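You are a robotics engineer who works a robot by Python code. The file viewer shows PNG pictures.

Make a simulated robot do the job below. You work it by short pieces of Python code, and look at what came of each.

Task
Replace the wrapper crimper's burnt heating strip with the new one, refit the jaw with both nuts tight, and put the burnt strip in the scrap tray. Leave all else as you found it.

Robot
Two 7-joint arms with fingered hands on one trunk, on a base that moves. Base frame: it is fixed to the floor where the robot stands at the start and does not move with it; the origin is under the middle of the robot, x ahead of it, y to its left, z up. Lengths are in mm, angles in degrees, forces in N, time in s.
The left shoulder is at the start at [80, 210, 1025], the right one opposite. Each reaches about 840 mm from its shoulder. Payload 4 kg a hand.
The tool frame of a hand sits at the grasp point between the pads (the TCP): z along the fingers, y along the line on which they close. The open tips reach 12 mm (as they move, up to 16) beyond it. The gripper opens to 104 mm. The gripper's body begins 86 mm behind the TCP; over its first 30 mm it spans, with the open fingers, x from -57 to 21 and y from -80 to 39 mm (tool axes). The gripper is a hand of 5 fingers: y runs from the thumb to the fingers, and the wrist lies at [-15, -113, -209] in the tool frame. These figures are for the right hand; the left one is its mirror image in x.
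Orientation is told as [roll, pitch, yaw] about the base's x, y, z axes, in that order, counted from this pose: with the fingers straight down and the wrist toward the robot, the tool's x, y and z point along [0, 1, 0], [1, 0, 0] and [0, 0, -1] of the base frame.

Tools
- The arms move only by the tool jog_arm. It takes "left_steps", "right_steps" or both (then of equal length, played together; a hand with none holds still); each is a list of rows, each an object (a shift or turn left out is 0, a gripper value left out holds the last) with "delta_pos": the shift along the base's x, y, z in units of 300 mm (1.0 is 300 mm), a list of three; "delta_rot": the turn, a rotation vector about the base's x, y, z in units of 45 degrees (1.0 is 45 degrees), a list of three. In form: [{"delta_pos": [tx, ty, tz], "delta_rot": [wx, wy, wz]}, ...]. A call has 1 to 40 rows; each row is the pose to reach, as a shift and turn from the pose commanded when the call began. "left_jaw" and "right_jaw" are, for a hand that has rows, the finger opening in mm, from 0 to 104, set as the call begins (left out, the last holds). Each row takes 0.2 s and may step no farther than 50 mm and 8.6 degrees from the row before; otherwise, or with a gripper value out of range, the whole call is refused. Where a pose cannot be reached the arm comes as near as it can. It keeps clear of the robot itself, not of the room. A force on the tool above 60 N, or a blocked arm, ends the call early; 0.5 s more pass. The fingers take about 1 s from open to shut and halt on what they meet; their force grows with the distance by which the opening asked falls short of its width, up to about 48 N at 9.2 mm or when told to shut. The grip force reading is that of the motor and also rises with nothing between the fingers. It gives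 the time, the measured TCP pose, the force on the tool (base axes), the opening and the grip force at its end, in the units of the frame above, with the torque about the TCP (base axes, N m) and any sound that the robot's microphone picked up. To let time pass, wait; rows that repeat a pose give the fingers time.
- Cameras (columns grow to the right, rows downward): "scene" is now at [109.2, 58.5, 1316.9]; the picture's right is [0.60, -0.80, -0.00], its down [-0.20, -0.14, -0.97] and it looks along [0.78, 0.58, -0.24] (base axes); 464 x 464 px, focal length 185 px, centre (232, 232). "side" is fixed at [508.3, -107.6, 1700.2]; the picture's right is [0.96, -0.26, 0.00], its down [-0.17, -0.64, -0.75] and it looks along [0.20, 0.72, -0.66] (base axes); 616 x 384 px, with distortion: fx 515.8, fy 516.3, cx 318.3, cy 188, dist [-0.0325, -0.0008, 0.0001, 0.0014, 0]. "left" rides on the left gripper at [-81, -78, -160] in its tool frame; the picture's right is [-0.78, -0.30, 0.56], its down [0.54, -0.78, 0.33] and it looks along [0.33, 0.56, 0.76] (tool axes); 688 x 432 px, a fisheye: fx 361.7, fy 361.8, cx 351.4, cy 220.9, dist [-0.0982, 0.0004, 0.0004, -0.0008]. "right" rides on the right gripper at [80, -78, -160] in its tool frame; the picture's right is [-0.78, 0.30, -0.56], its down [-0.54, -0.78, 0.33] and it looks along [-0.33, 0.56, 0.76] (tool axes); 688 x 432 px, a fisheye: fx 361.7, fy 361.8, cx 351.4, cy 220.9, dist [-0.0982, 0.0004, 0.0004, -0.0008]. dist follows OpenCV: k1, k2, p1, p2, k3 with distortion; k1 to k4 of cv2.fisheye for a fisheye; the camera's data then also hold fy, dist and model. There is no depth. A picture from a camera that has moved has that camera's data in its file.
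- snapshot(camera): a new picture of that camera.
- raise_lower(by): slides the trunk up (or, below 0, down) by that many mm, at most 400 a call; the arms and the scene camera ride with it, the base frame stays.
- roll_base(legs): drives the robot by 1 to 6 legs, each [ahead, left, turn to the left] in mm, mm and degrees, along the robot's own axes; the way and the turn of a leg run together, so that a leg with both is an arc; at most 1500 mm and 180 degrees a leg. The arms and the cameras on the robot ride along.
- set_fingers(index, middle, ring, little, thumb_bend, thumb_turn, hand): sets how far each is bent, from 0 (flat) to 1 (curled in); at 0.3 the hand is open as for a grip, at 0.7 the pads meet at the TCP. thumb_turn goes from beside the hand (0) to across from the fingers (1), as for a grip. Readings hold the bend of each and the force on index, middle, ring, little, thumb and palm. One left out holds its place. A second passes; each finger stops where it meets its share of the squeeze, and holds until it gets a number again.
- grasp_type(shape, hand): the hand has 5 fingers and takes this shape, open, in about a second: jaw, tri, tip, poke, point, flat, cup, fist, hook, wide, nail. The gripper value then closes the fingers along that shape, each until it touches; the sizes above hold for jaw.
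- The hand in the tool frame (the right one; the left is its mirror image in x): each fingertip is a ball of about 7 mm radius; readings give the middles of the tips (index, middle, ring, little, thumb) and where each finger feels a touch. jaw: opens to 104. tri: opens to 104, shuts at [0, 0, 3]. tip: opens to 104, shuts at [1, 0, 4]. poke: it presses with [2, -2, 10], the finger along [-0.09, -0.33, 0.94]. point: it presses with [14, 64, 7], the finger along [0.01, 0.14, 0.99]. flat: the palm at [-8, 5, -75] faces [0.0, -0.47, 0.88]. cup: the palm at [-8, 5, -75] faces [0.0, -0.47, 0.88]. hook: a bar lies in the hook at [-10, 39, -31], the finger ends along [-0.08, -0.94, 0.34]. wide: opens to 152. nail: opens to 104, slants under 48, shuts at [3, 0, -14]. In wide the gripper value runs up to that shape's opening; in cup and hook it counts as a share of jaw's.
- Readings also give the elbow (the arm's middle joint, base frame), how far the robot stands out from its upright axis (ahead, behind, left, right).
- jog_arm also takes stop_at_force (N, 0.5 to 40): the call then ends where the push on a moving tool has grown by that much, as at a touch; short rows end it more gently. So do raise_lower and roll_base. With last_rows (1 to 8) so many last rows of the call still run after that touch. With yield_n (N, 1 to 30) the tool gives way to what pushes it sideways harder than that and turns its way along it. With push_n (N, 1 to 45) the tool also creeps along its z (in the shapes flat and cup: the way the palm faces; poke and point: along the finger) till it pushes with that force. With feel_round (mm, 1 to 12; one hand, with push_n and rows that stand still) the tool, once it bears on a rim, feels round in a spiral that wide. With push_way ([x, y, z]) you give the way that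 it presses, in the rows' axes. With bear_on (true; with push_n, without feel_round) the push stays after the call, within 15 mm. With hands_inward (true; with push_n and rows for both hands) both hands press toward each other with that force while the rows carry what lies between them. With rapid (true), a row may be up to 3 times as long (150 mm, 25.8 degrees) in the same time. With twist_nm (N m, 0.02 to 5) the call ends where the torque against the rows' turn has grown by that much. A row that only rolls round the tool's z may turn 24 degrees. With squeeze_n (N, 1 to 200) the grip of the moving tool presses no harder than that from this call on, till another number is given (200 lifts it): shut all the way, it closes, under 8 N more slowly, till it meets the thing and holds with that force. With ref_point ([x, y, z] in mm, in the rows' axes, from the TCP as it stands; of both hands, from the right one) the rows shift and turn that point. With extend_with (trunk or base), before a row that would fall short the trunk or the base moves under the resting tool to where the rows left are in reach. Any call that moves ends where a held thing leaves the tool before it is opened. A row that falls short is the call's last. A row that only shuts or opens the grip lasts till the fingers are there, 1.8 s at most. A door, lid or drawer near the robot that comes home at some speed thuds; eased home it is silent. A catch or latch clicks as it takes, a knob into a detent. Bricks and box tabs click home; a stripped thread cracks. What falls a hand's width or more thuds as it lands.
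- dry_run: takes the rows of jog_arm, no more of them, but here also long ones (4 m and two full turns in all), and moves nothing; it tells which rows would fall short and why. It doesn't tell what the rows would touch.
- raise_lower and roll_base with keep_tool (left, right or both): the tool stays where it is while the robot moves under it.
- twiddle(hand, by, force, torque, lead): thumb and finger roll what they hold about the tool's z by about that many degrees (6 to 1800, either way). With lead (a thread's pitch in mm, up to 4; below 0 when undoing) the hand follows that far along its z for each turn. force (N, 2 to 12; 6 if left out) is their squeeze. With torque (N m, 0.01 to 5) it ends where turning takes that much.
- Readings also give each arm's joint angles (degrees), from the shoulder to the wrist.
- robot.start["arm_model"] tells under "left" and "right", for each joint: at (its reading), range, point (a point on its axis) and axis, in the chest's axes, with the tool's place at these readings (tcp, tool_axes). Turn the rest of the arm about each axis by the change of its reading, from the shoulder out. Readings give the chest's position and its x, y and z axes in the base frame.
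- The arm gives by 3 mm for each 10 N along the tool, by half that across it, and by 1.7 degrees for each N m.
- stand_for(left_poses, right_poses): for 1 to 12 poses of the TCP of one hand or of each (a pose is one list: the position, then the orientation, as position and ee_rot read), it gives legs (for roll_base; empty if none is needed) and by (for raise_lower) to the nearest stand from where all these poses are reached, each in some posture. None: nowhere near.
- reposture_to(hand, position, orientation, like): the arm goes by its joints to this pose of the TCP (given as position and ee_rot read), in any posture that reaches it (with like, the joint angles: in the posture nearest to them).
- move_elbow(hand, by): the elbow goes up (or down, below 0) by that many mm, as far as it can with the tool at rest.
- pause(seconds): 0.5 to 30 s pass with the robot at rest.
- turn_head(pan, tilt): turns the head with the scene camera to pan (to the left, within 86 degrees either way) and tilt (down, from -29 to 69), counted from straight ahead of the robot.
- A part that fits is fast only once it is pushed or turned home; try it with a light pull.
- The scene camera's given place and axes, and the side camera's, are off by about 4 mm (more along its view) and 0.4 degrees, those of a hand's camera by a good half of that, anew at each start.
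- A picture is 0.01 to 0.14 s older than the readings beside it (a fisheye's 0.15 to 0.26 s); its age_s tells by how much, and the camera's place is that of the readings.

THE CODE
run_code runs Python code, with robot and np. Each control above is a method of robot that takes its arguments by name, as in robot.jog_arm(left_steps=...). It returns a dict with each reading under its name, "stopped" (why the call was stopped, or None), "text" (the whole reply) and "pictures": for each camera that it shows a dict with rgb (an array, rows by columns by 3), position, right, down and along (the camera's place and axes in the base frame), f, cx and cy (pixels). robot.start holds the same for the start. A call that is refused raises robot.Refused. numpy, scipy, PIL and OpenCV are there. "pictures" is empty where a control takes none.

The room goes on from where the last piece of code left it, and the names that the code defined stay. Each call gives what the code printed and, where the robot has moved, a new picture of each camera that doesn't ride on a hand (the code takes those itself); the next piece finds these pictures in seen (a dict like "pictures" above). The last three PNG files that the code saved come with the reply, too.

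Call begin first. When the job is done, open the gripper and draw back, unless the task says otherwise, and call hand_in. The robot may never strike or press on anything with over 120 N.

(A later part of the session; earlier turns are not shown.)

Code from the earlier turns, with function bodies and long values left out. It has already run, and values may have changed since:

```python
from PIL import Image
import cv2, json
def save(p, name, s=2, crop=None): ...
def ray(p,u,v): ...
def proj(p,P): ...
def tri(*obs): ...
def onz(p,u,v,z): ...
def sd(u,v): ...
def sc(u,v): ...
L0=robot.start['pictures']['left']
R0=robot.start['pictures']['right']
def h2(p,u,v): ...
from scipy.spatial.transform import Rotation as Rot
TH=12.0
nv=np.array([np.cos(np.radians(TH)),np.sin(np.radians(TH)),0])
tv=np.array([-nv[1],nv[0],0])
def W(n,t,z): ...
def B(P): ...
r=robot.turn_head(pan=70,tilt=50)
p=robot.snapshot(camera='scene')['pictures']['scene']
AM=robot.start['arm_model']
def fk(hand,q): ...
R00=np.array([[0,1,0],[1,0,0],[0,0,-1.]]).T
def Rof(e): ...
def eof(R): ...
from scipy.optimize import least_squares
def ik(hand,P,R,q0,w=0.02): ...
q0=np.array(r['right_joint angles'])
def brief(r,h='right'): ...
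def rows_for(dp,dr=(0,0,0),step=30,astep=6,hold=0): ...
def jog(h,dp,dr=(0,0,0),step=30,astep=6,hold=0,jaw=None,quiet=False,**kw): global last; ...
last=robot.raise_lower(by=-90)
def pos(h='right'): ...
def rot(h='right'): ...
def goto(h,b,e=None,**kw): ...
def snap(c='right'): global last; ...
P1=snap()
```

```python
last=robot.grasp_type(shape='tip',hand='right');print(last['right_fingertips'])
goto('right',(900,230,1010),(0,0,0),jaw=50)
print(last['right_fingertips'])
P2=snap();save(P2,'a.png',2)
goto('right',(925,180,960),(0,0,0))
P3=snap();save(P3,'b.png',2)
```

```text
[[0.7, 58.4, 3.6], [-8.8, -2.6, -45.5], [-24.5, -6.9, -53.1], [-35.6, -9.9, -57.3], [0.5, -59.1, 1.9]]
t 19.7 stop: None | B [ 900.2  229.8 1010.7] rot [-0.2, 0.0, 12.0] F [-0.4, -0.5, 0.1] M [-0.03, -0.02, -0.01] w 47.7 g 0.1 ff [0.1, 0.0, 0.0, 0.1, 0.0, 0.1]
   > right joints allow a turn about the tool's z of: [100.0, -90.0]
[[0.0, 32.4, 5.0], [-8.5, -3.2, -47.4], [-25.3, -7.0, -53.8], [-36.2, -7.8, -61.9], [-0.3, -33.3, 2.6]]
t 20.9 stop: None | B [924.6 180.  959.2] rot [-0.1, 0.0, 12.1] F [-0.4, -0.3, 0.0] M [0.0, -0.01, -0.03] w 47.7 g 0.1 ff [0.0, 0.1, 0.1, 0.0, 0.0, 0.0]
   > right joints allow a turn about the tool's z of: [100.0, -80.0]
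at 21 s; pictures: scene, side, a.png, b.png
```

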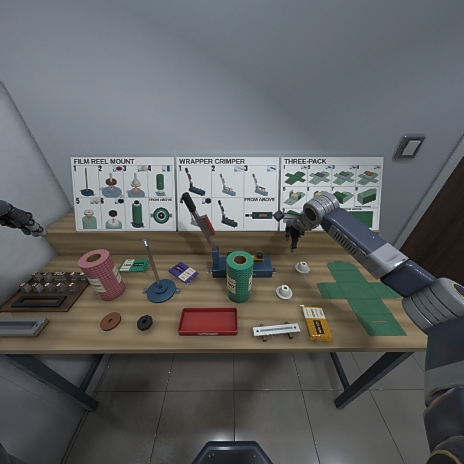

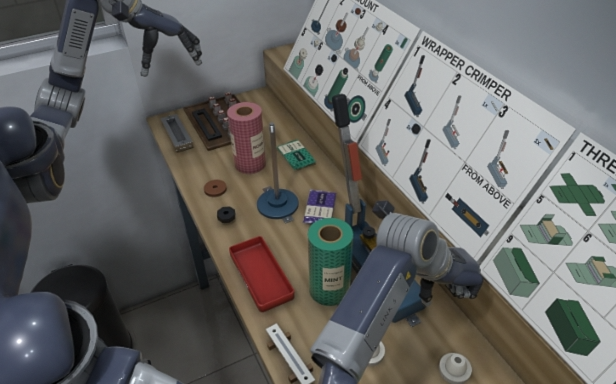

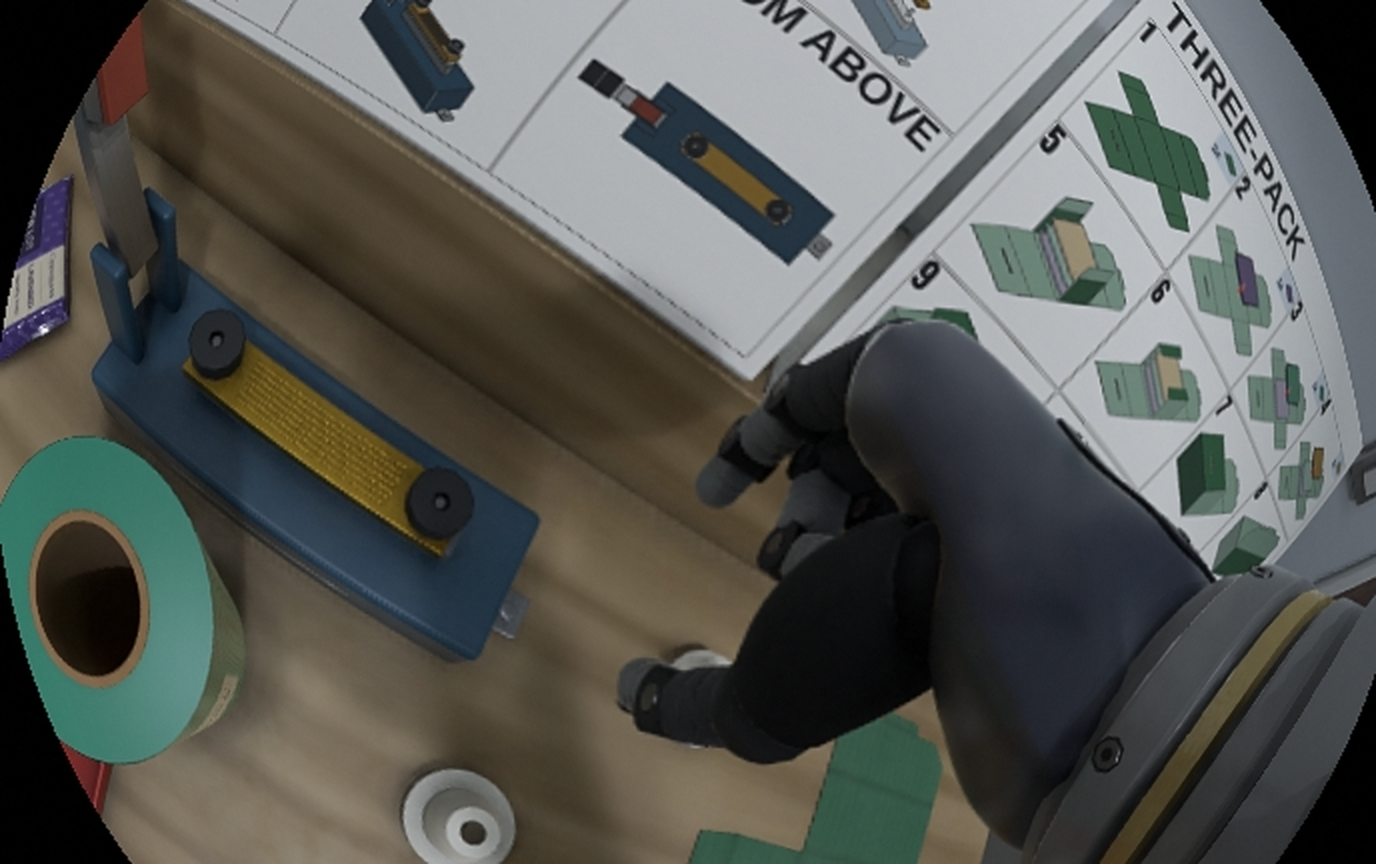

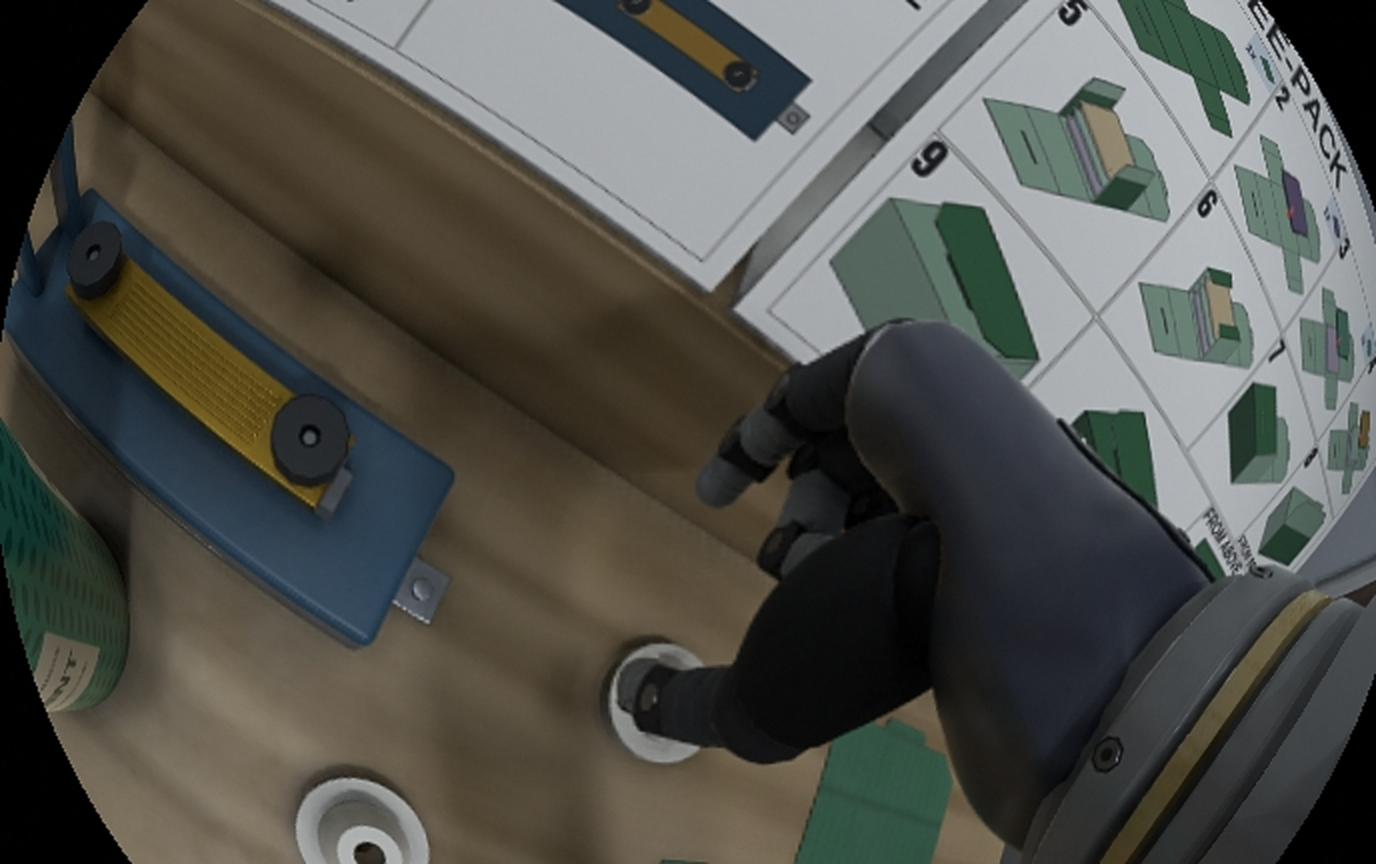

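```python
print('nutR',(lambda x:(B(x[0]),x[1]))(tri(h2(P1,407,659),h2(P2,440,502),h2(P3,310,437))))
print('nutL',(lambda x:(B(x[0]),x[1]))(tri(h2(P1,252,521),h2(P2,216,341),h2(P3,93,253))))
print('roll',(lambda x:(B(x[0]),x[1]))(tri(h2(P1,188,621),h2(P2,88,598),sd(826,582))))
def ortho(p,n0,t0,z,half=(40,100),s=6,grid=10,name=None):
    # image: up=+n, right=-t
    H=int(2*half[0]*s);Wd=int(2*half[1]*s)
    nn=n0+half[0]-(np.arange(H)+.5)/s;tt=t0+half[1]-(np.arange(Wd)+.5)/s
    N,T=np.meshgrid(nn,tt,indexing='ij')
    P=N[...,None]*nv+T[...,None]*tv+np.array([0,0,z])
    uv=proj(p,P.reshape(-1,3)).reshape(H,Wd,2).astype(np.float32)
    im=cv2.remap(p['rgb'],uv[...,0],uv[...,1],cv2.INTER_CUBIC)
    im=(255*(im/255.)**0.7).astype(np.uint8)
    if grid:
        for n in np.arange(np.ceil((n0-half[0])/grid)*grid,n0+half[0],grid):
            y=int((n0+half[0]-n)*s);cv2.line(im,(0,y),(8,y),(255,255,0),1);cv2.putText(im,str(int(n)),(10,y+4),0,0.4,(255,255,0),1)
            for t in np.arange(np.ceil((t0-half[1])/grid)*grid,t0+half[1],grid):
                x=int((t0+half[1]-t)*s);cv2.circle(im,(x,y),1,(0,255,255),-1)
        for t in np.arange(np.ceil((t0-half[1])/grid)*grid,t0+half[1],grid):
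            x=int((t0+half[1]-t)*s);cv2.putText(im,str(int(t)),(x-12,12),0,0.4,(255,255,0),1)
    if name: Image.fromarray(im).save(name)
    return im
goto('right',(912,260,975),(0,0,0))
P4=snap();save(P4,'a.png',2)
goto('right',(912,330,1000),(0,0,0))
P5=snap();save(P5,'b.png',2)
```

```text
nutR (array([918.6, 288.7, 907.6]), [0.9, 0.8, 0.3])
nutL (array([917.3, 405.7, 911.4]), [0.6, 0.8, 0.2])
roll (array([803.8, 372.1, 995.1]), [1.4, 4.0, 4.1])
t 21.9 stop: None | B [912.2 260.5 976.2] rot [0.3, 0.0, 11.9] F [-1.3, 0.5, -0.2] M [0.01, -0.02, -0.03] w 47.7 g 0.1 ff [0.0, 0.0, 0.1, 0.1, 0.0, 0.1]
   > right joints allow a turn about the tool's z of: [90.0, -90.0]
t 23.0 stop: None | B [912.8 330.4 999.7] rot [-0.1, 0.2, 12.0] F [-0.2, 0.1, 0.3] M [-0.01, 0.01, 0.0] w 47.7 g 0.0 ff [0.1, 0.1, 0.0, 0.1, 0.1, 0.1]
   > right joints allow a turn about the tool's z of: [80.0, -90.0]
at 23 s; pictures: scene, side, a.png, b.png
```

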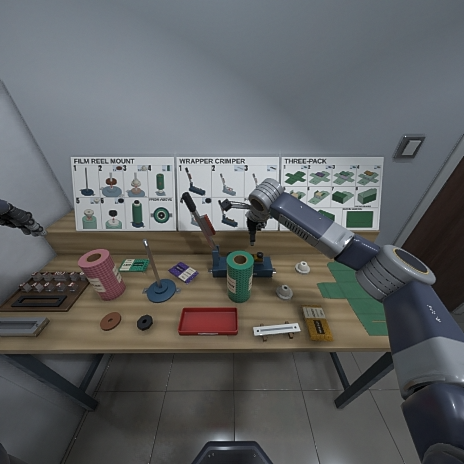

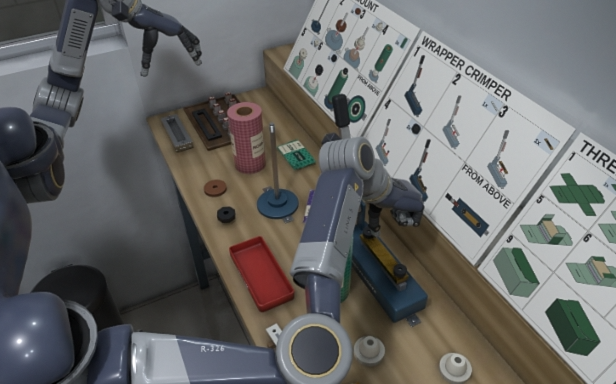

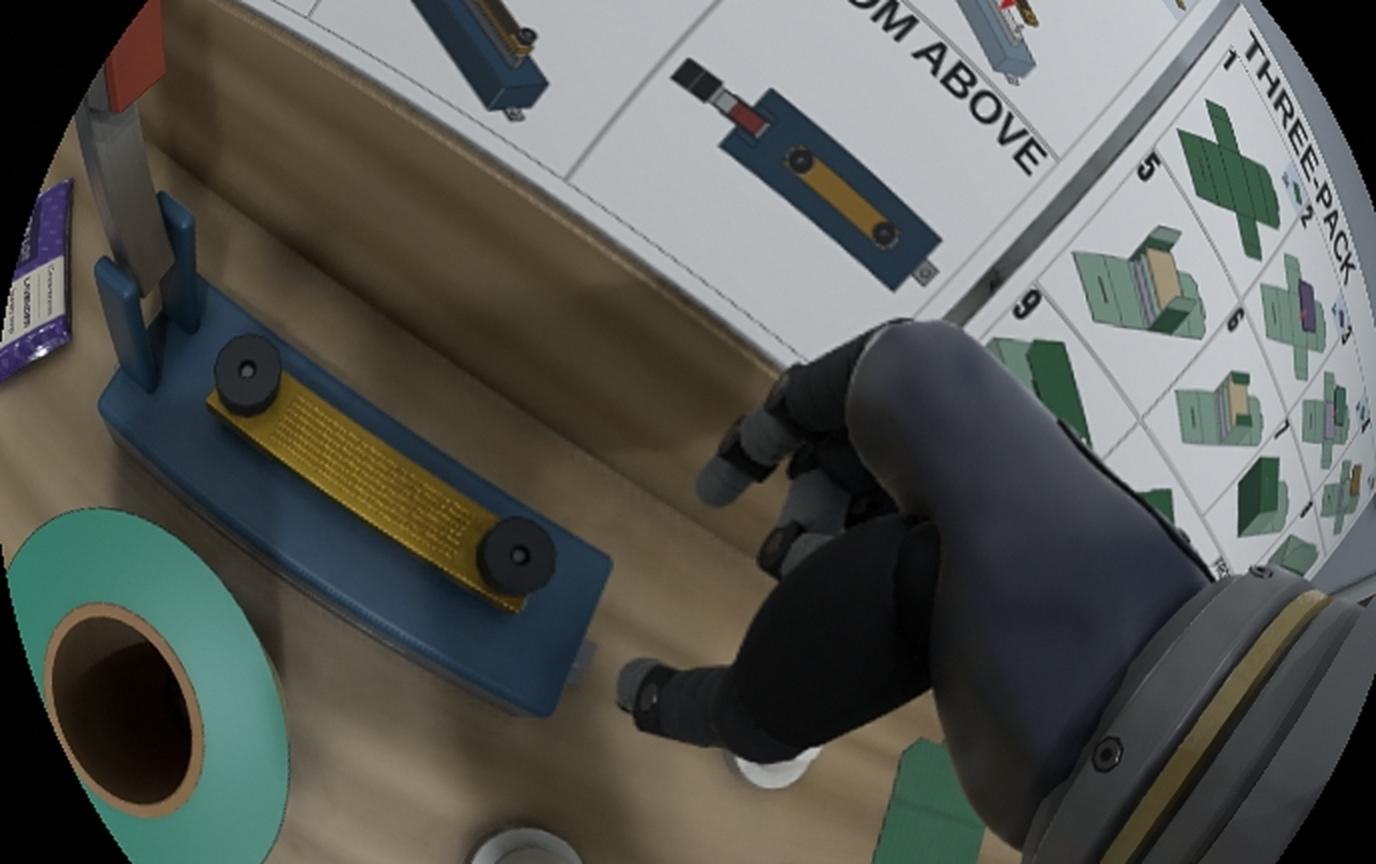

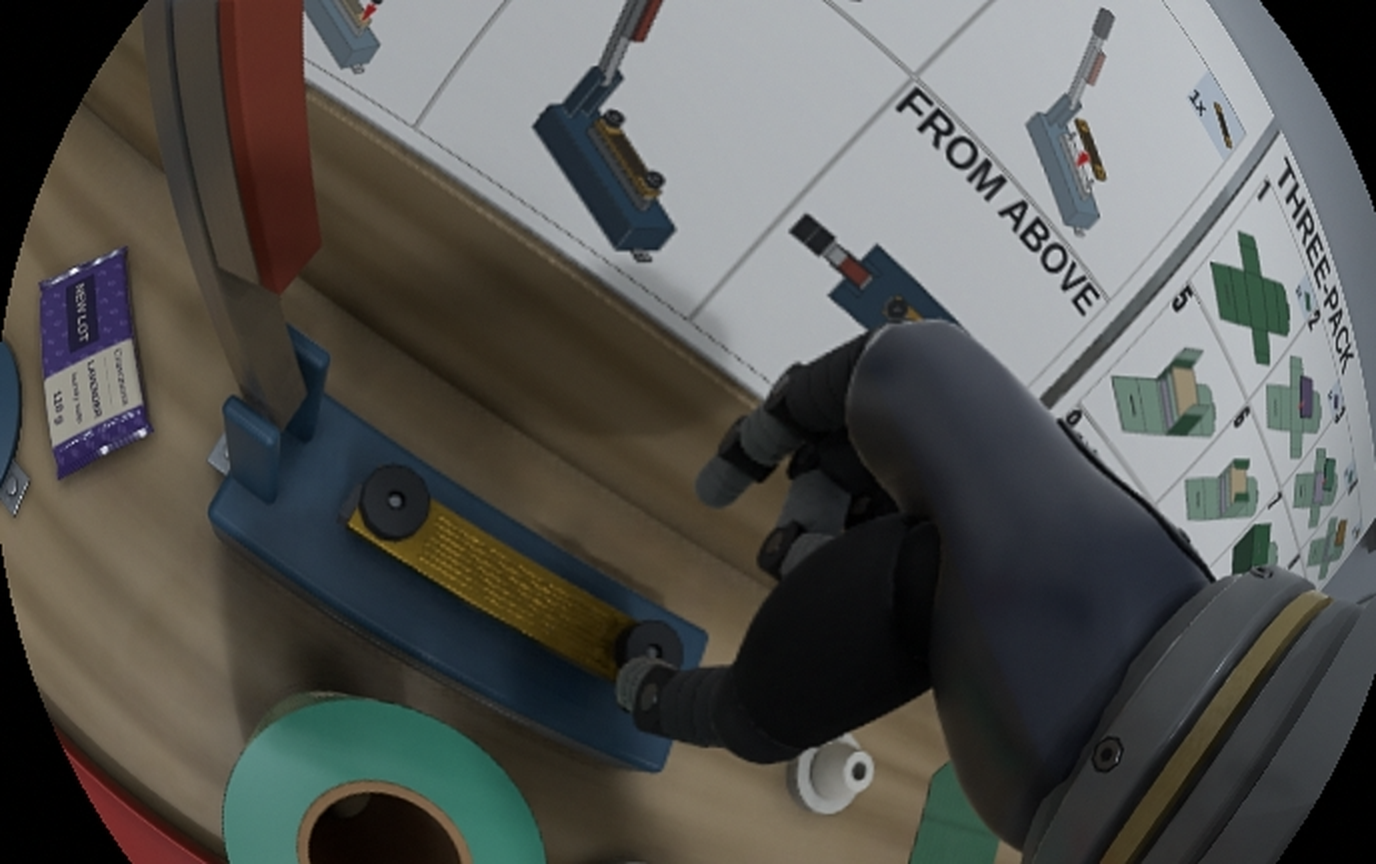

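```python
def T(n,*o):
    x=tri(*o);print(n,B(x[0]),x[1]);return B(x[0])
T('nutR',h2(P1,407,659),h2(P2,440,502),h2(P3,310,437),h2(P4,519,555),h2(P5,655,653))
T('nutL',h2(P1,252,521),h2(P2,216,341),h2(P3,93,253),h2(P4,247,371),h2(P5,395,500))
T('jawFL',h2(P2,183,371),h2(P3,66,290),h2(P4,206,401),h2(P5,348,523))
T('jawFR',h2(P2,441,557),h2(P3,314,509),h2(P4,517,612))
T('bodyBR',h2(P2,540,518),h2(P3,455,476),h2(P4,613,561),h2(P5,709,635))
T('screw',h2(P1,448,774),h2(P3,421,590))
T('padlow',h2(P1,222,333),h2(P2,112,124),h2(P4,118,112),h2(P5,279,294))
T('cone1',h2(P1,624,844),h2(P2,473,832),h2(P3,369,853))
ims=[ortho(p,918,347,909,half=(30,90),s=7) for p in (P3,P4,P5)]
Image.fromarray(np.vstack(ims)).save('a.png')
```

```text
nutR [916.3 288.7 911.2] [1.0, 1.2, 1.0, 1.5, 0.7]
nutL [916.2 405.2 912.3] [0.8, 1.2, 0.8, 1.5, 0.5]
jawFL [903.2 416.7 894.5] [1.0, 1.1, 1.5, 0.1]
jawFR [903.6 276.4 891.1] [1.2, 0.4, 1.3]
bodyBR [955.7 237.4 858.4] [1.7, 0.4, 1.8, 0.5]
screw [918.4 223.  816.4] [0.4, 0.4]
padlow [ 905.2  454.9 1017.9] [2.1, 1.4, 2.0, 1.9]
cone1 [ 818.1  236.4 1036.1] [35.2, 28.6, 15.2]
at 23 s; pictures: a.png
```

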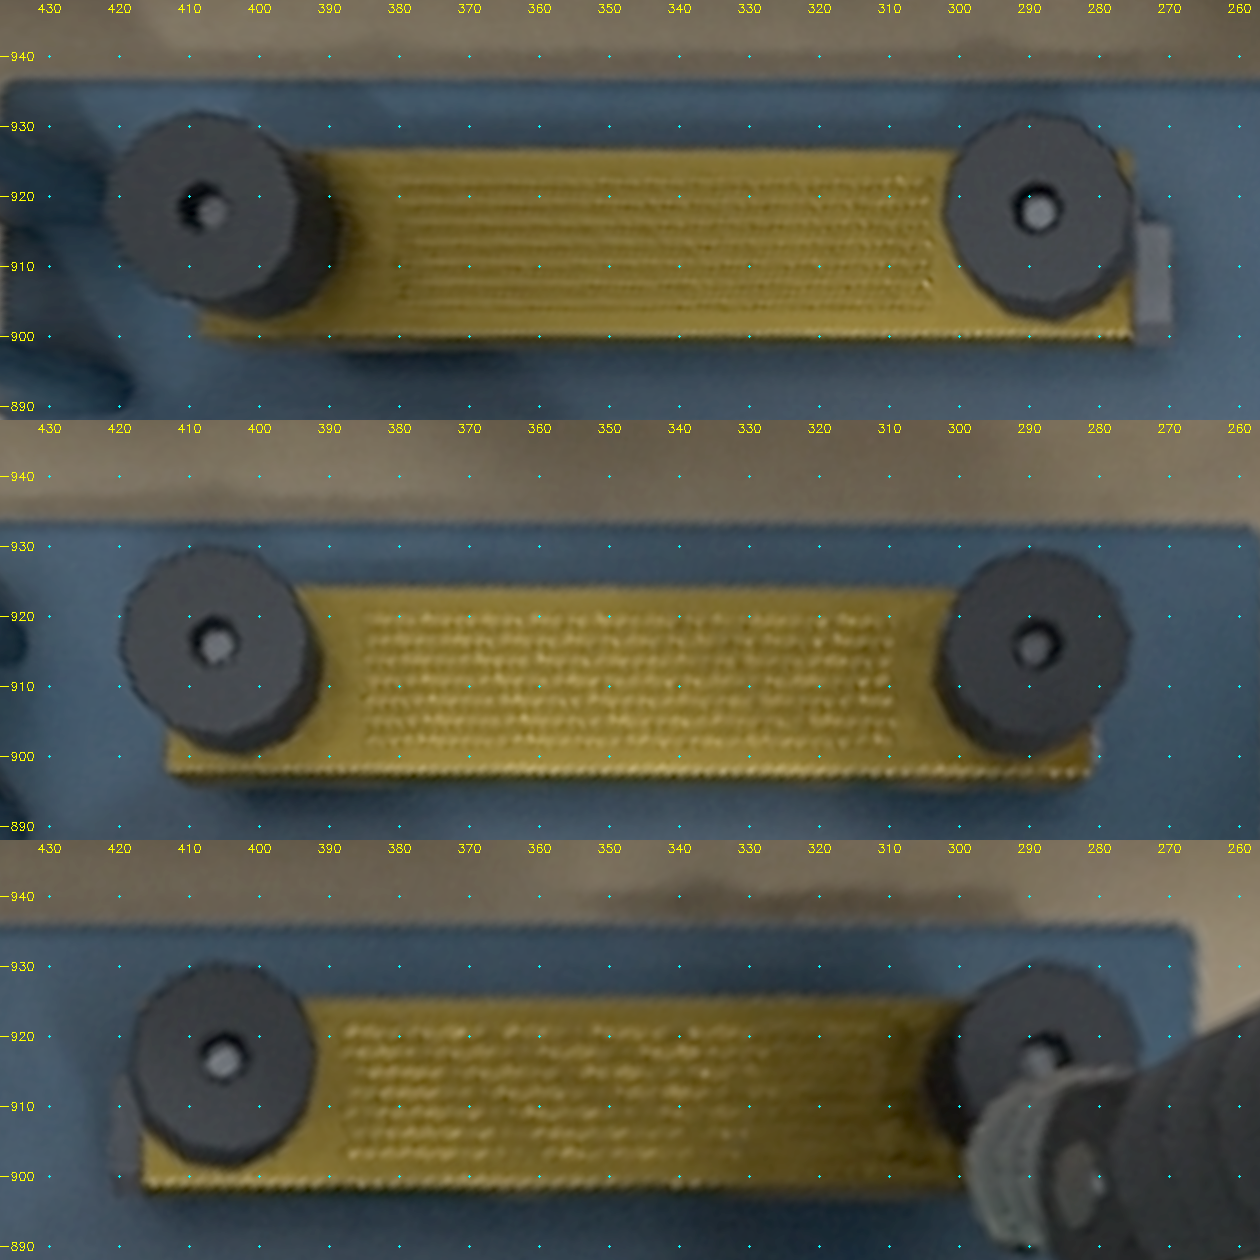

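```python
def snap(c='right',wait=0.5):
    global last
    if wait: last=robot.pause(seconds=wait)
    r=robot.snapshot(camera=c);return r['pictures'][c]
goto('right',(900,200,1020),(0,0,0))
goto('right',(740,190,1000),(0,0,0))
P6=snap();save(P6,'a.png',2)
goto('right',(680,200,915),(0,0,0))
P7=snap();save(P7,'b.png',2)
ortho(P6,780,230,822,half=(190,230),s=2.5,grid=20,name='c.png');
```

```text
t 24.5 stop: None | B [ 898.8  198.7 1019. ] rot [0.0, -0.4, 12.1] F [-0.4, -0.9, 0.8] M [0.03, -0.04, -0.01] w 47.7 g 0.0 ff [0.0, 0.1, 0.0, 0.1, 0.0, 0.0]
   > right joints allow a turn about the tool's z of: [100.0, -90.0]
t 26.2 stop: None | B [ 740.9  189.9 1000.9] rot [-0.1, -0.1, 12.1] F [0.4, -0.6, -0.4] M [-0.03, 0.01, -0.01] w 47.8 g 0.1 ff [0.0, 0.0, 0.0, 0.1, 0.0, 0.0]
   > right joints allow a turn about the tool's z of: [80.0, -170.0]
t 28.0 stop: None | B [679.4 200.6 916.1] rot [-0.1, 0.0, 12.0] F [-0.4, 1.1, 0.0] M [0.0, 0.02, 0.05] w 47.8 g 0.0 ff [0.0, 0.1, 0.0, 0.0, 0.1, 0.1]
   > right joints allow a turn about the tool's z of: [110.0, -220.0]
at 28 s; pictures: scene, side, a.png, b.png, c.png
```

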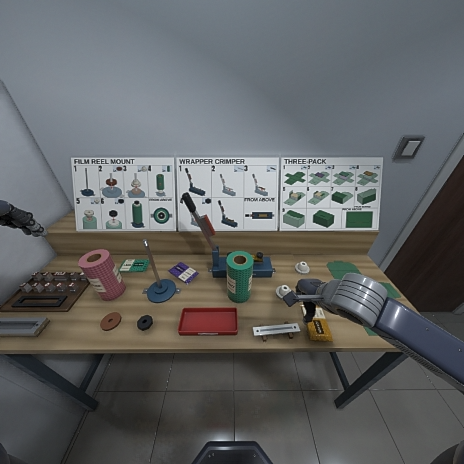

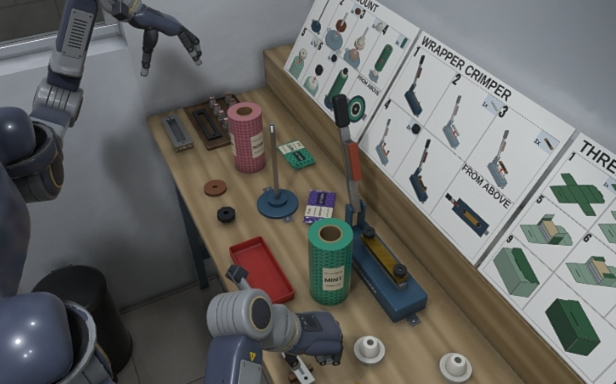

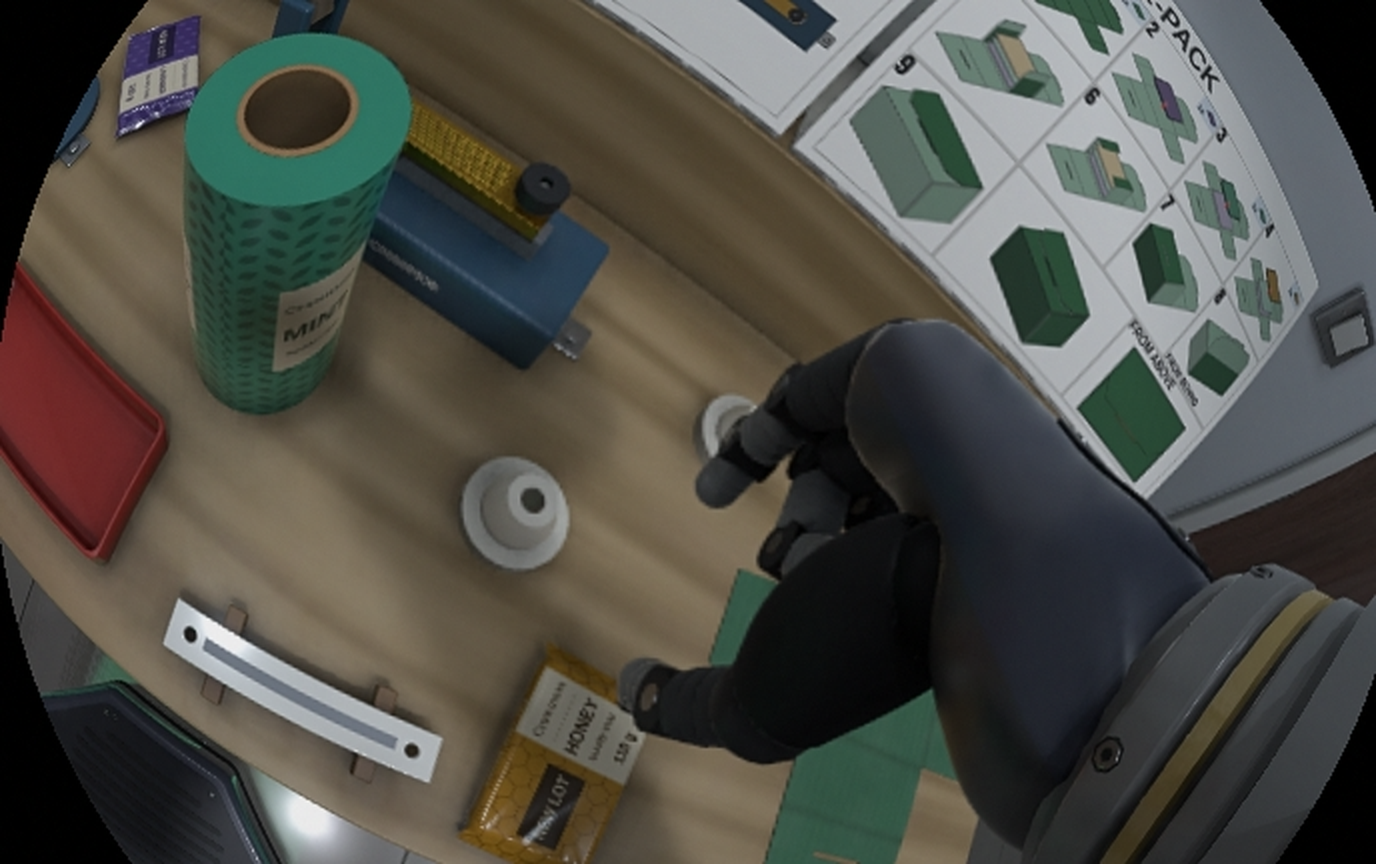

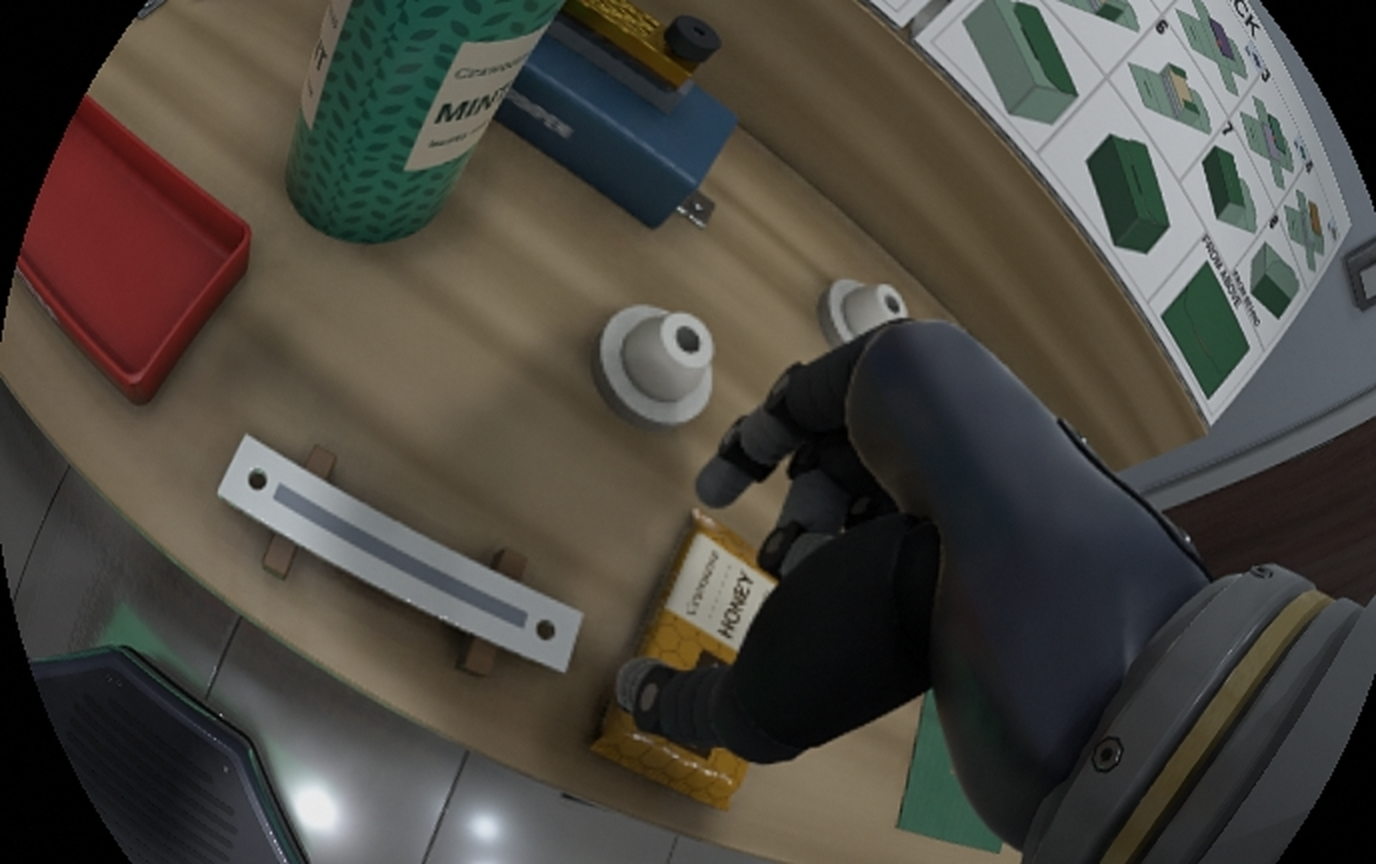

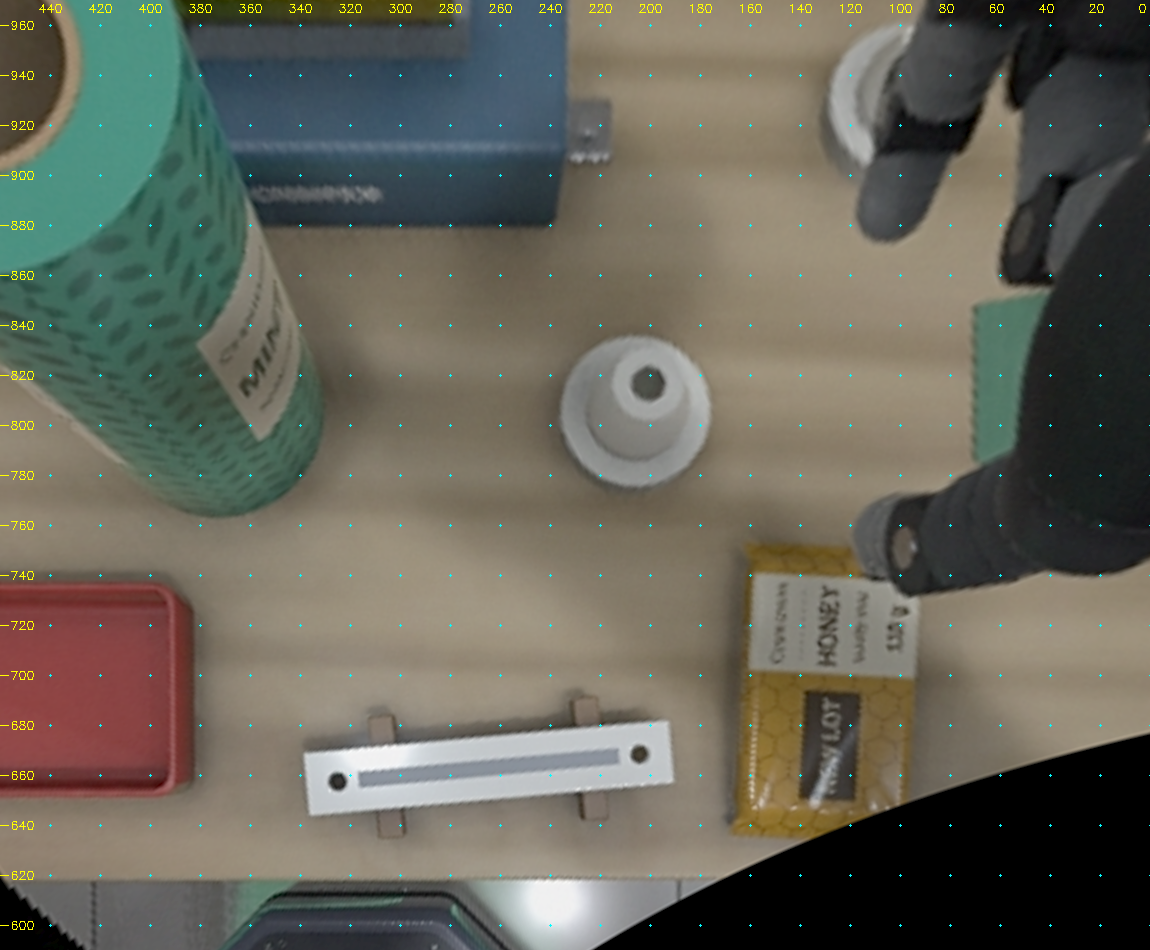

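```python
T('holeL',h2(P6,190,634),h2(P7,257,480),h2(L0,771,399),h2(R0,67,215))
T('holeR',h2(P6,412,750),h2(P7,546,629),h2(L0,893,261),h2(R0,182,255))
T('holeL',h2(P6,190,634),h2(P7,257,480))
T('holeR',h2(P6,412,750),h2(P7,546,629))
T('cone',h2(P6,533,499),h2(P7,687,340),h2(P2,473,832),h2(P3,369,853))
T('screw',h2(P1,448,774),h2(P3,421,590),h2(P6,570,340),h2(P7,697,208))
T('nutR',h2(P2,440,502),h2(P3,310,437),h2(P4,519,555),h2(P5,655,653),h2(P6,545,184),h2(P7,695,34))
T('card',h2(P6,738,569),h2(P2,696,829),h2(R0,461,152))
T('roll',h2(P6,298,110),h2(P2,88,598),h2(P1,188,621),h2(P4,124,709))
save(P7,'a.png',8,(260,0,380,70))
save(P6,'b.png',8,(180,40,310,150))
goto('right',(760,190,1000),(0,0,0))
goto('right',(916,240,990),(0,0,0))
goto('right',(916.5,289,945),(0,0,0),jaw=44)
P8=snap();save(P8,'c.png',2)
```

```text
holeL [657.5 323.4 839.2] [1.3, 1.0, 1.7, 0.7]
holeR [668.2 207.9 838.3] [0.8, 0.8, 2.0, 0.6]
holeL [657.5 323.5 834.4] [0.6, 0.6]
holeR [668.4 206.6 835.6] [0.0, 0.0]
cone [802.5 207.  853.8] [0.2, 0.3, 0.5, 0.2]
screw [916.2 224.2 822.4] [1.0, 0.9, 0.7, 0.7]
nutR [915.8 288.9 913.2] [1.1, 1.3, 1.8, 0.5, 0.4, 0.7]
card [849.   69.5 819.9] [0.6, 1.7, 2.0]
roll [805.8 372.4 987.4] [0.1, 0.6, 0.9, 0.5]
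t 30.4 stop: None | B [760.6 189.7 998.6] rot [0.4, -0.2, 12.1] F [0.5, -0.6, -0.3] M [0.0, 0.01, -0.01] w 47.8 g 0.2 ff [0.1, 0.0, 0.0, 0.0, 0.0, 0.0]
   > right joints allow a turn about the tool's z of: [100.0, -170.0]
t 32.2 stop: None | B [915.6 239.8 990.1] rot [-0.2, 0.2, 12.1] F [0.2, -0.2, 0.6] M [-0.02, -0.02, 0.03] w 47.8 g 0.0 ff [0.1, 0.0, 0.1, 0.1, 0.1, 0.0]
   > right joints allow a turn about the tool's z of: [90.0, -90.0]
t 34.1 stop: None | B [916.3 289.2 945.1] rot [-0.2, 0.2, 12.1] F [0.3, 0.0, 0.3] M [-0.01, -0.01, 0.01] w 44.0 g 0.1 ff [0.1, 0.0, 0.1, 0.0, 0.0, 0.0]
   > right joints allow a turn about the tool's z of: [80.0, -90.0]
at 35 s; pictures: scene, side, a.png, b.png, c.png
```

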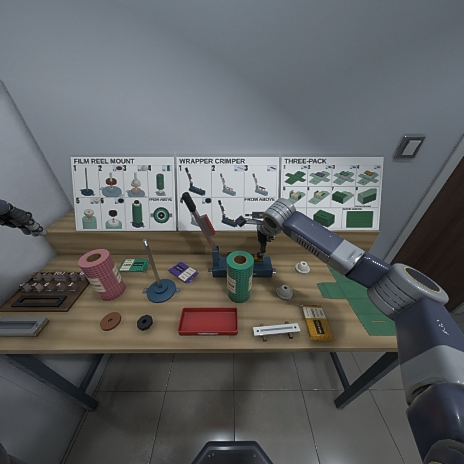

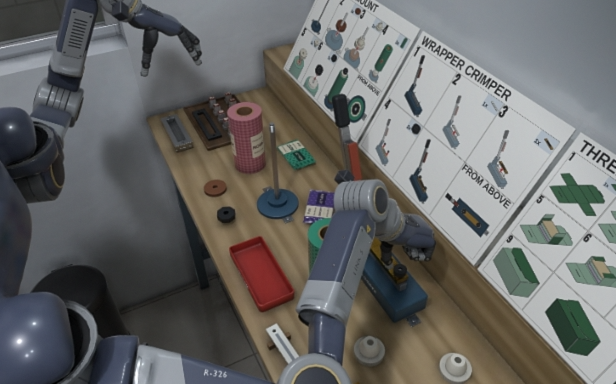

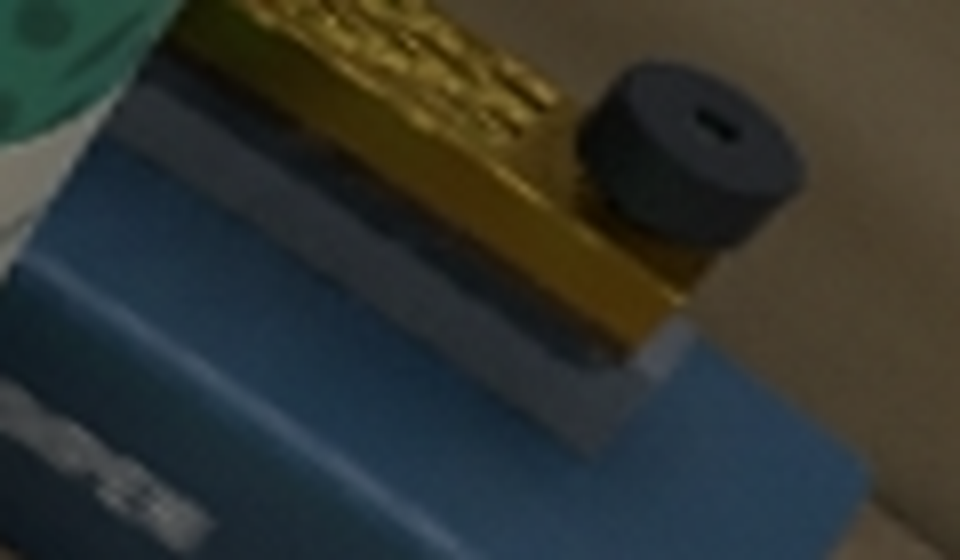

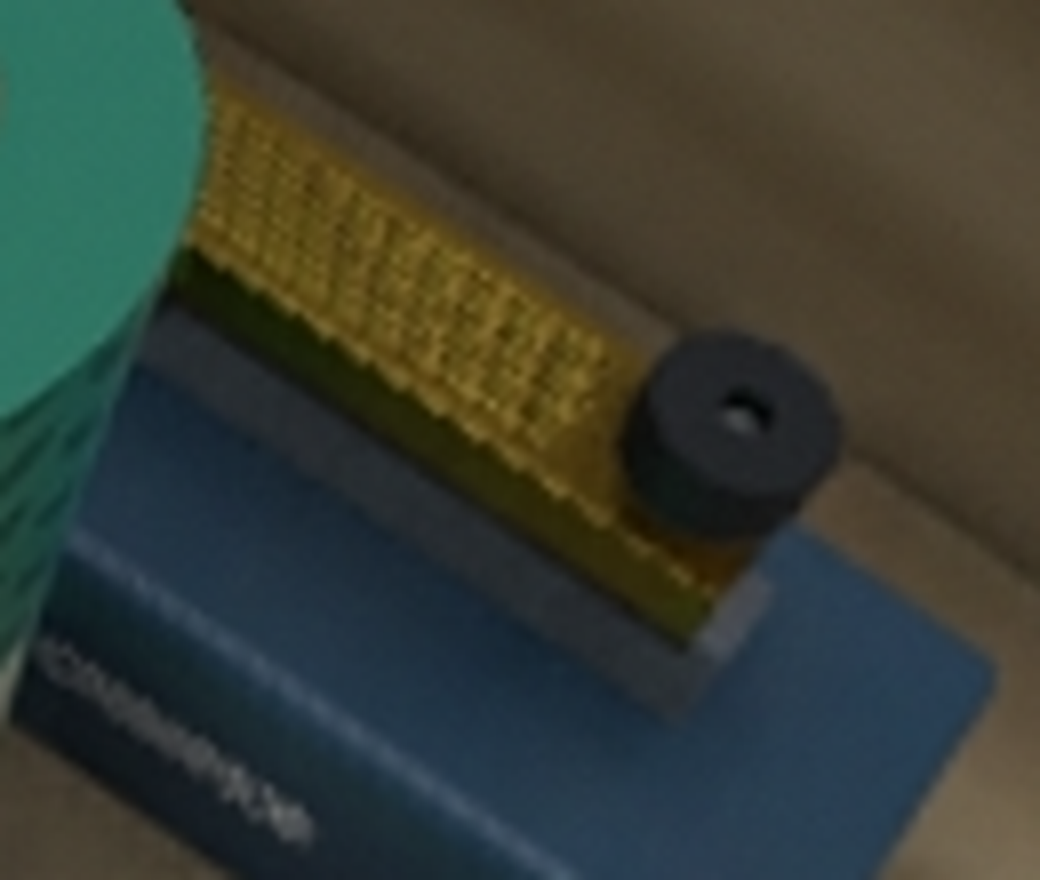

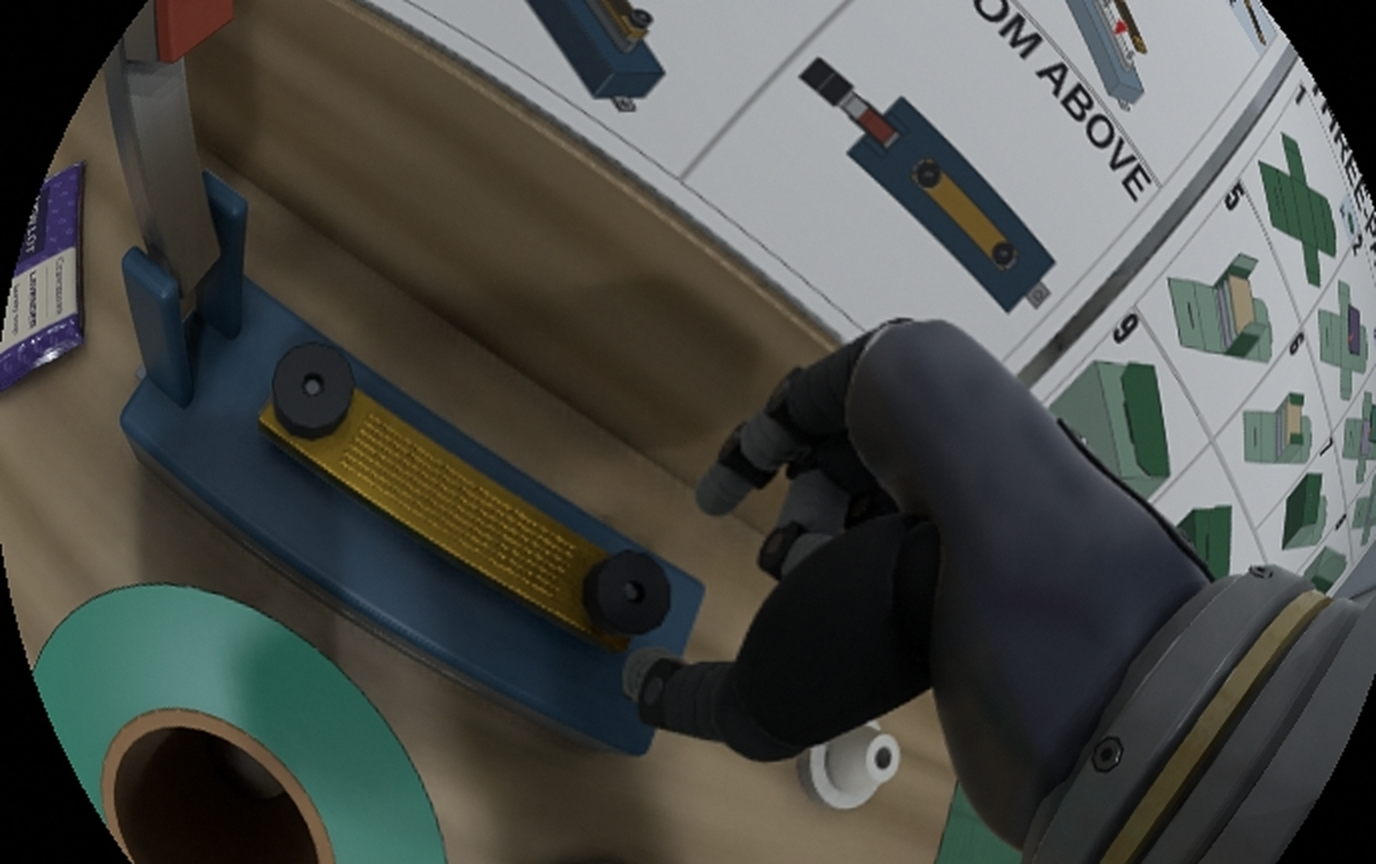

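```python
def vortho(p,n0,t0,z0,half=(40,60),s=8,grid=5,name=None):
    H=int(2*half[0]*s);Wd=int(2*half[1]*s)
    zz=z0+half[0]-(np.arange(H)+.5)/s;tt=t0+half[1]-(np.arange(Wd)+.5)/s
    Z,T_=np.meshgrid(zz,tt,indexing='ij')
    P=n0*nv+T_[...,None]*tv+Z[...,None]*np.array([0,0,1.])
    uv=proj(p,P.reshape(-1,3)).reshape(H,Wd,2).astype(np.float32)
    im=cv2.remap(p['rgb'],uv[...,0],uv[...,1],cv2.INTER_CUBIC)
    im=(255*(im/255.)**0.6).astype(np.uint8)
    for z in np.arange(np.ceil((z0-half[0])/grid)*grid,z0+half[0],grid):
        y=int((z0+half[0]-z)*s);cv2.putText(im,str(int(z)),(2,y+4),0,0.4,(255,255,0),1)
        for t in np.arange(np.ceil((t0-half[1])/10)*10,t0+half[1],10):
            x=int((t0+half[1]-t)*s);cv2.circle(im,(x,y),1,(0,255,255),-1)
            cv2.putText(im,str(int(t)),(x-12,12),0,0.4,(255,255,0),1)
    if name: Image.fromarray(im).save(name)
    return im
Image.fromarray(np.vstack([vortho(p,902.5,300,890) for p in (P6,P7)])).save('a.png')
def zoom(p,c,half=70,s=6,marks=(),name=None,gam=0.65):
    u0=int(c[0]-half);v0=int(c[1]-half)
    im=np.array(Image.fromarray(p['rgb']).crop((u0,v0,u0+2*half,v0+2*half)).resize((2*half*s,2*half*s),Image.BICUBIC))
    im=(255*(im/255.)**gam).astype(np.uint8)
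    for P,rad in marks:
        uv=proj(p,P)[0];d=np.linalg.norm(np.array(P)-p['position'])
        xy=(int((uv[0]-u0+.5)*s),int((uv[1]-v0+.5)*s))
        cv2.circle(im,xy,2,(255,0,0),-1)
        if rad: cv2.circle(im,xy,int(rad/d*p['f']*s),(255,0,0),1)
    if name: Image.fromarray(im).save(name)
    print('zoom origin',u0,v0,'scale',s)
    return im
def tips(h='right'):
    f=np.array(last[h+'_fingertips']);return [pos(h)+rot(h)@f[0],pos(h)+rot(h)@f[4]]
print(last['right_fingertips'])
zoom(P8,(335,290),80,6,[(x,7) for x in tips()]+[(W(916,289,913),0)],'b.png');
```

```text
[[-0.2, 28.5, 3.8], [-9.3, -3.0, -47.4], [-25.3, -7.0, -53.8], [-36.2, -7.8, -61.9], [0.0, -30.2, 2.6]]
zoom origin 255 210 scale 6
at 35 s; pictures: a.png, b.png
```

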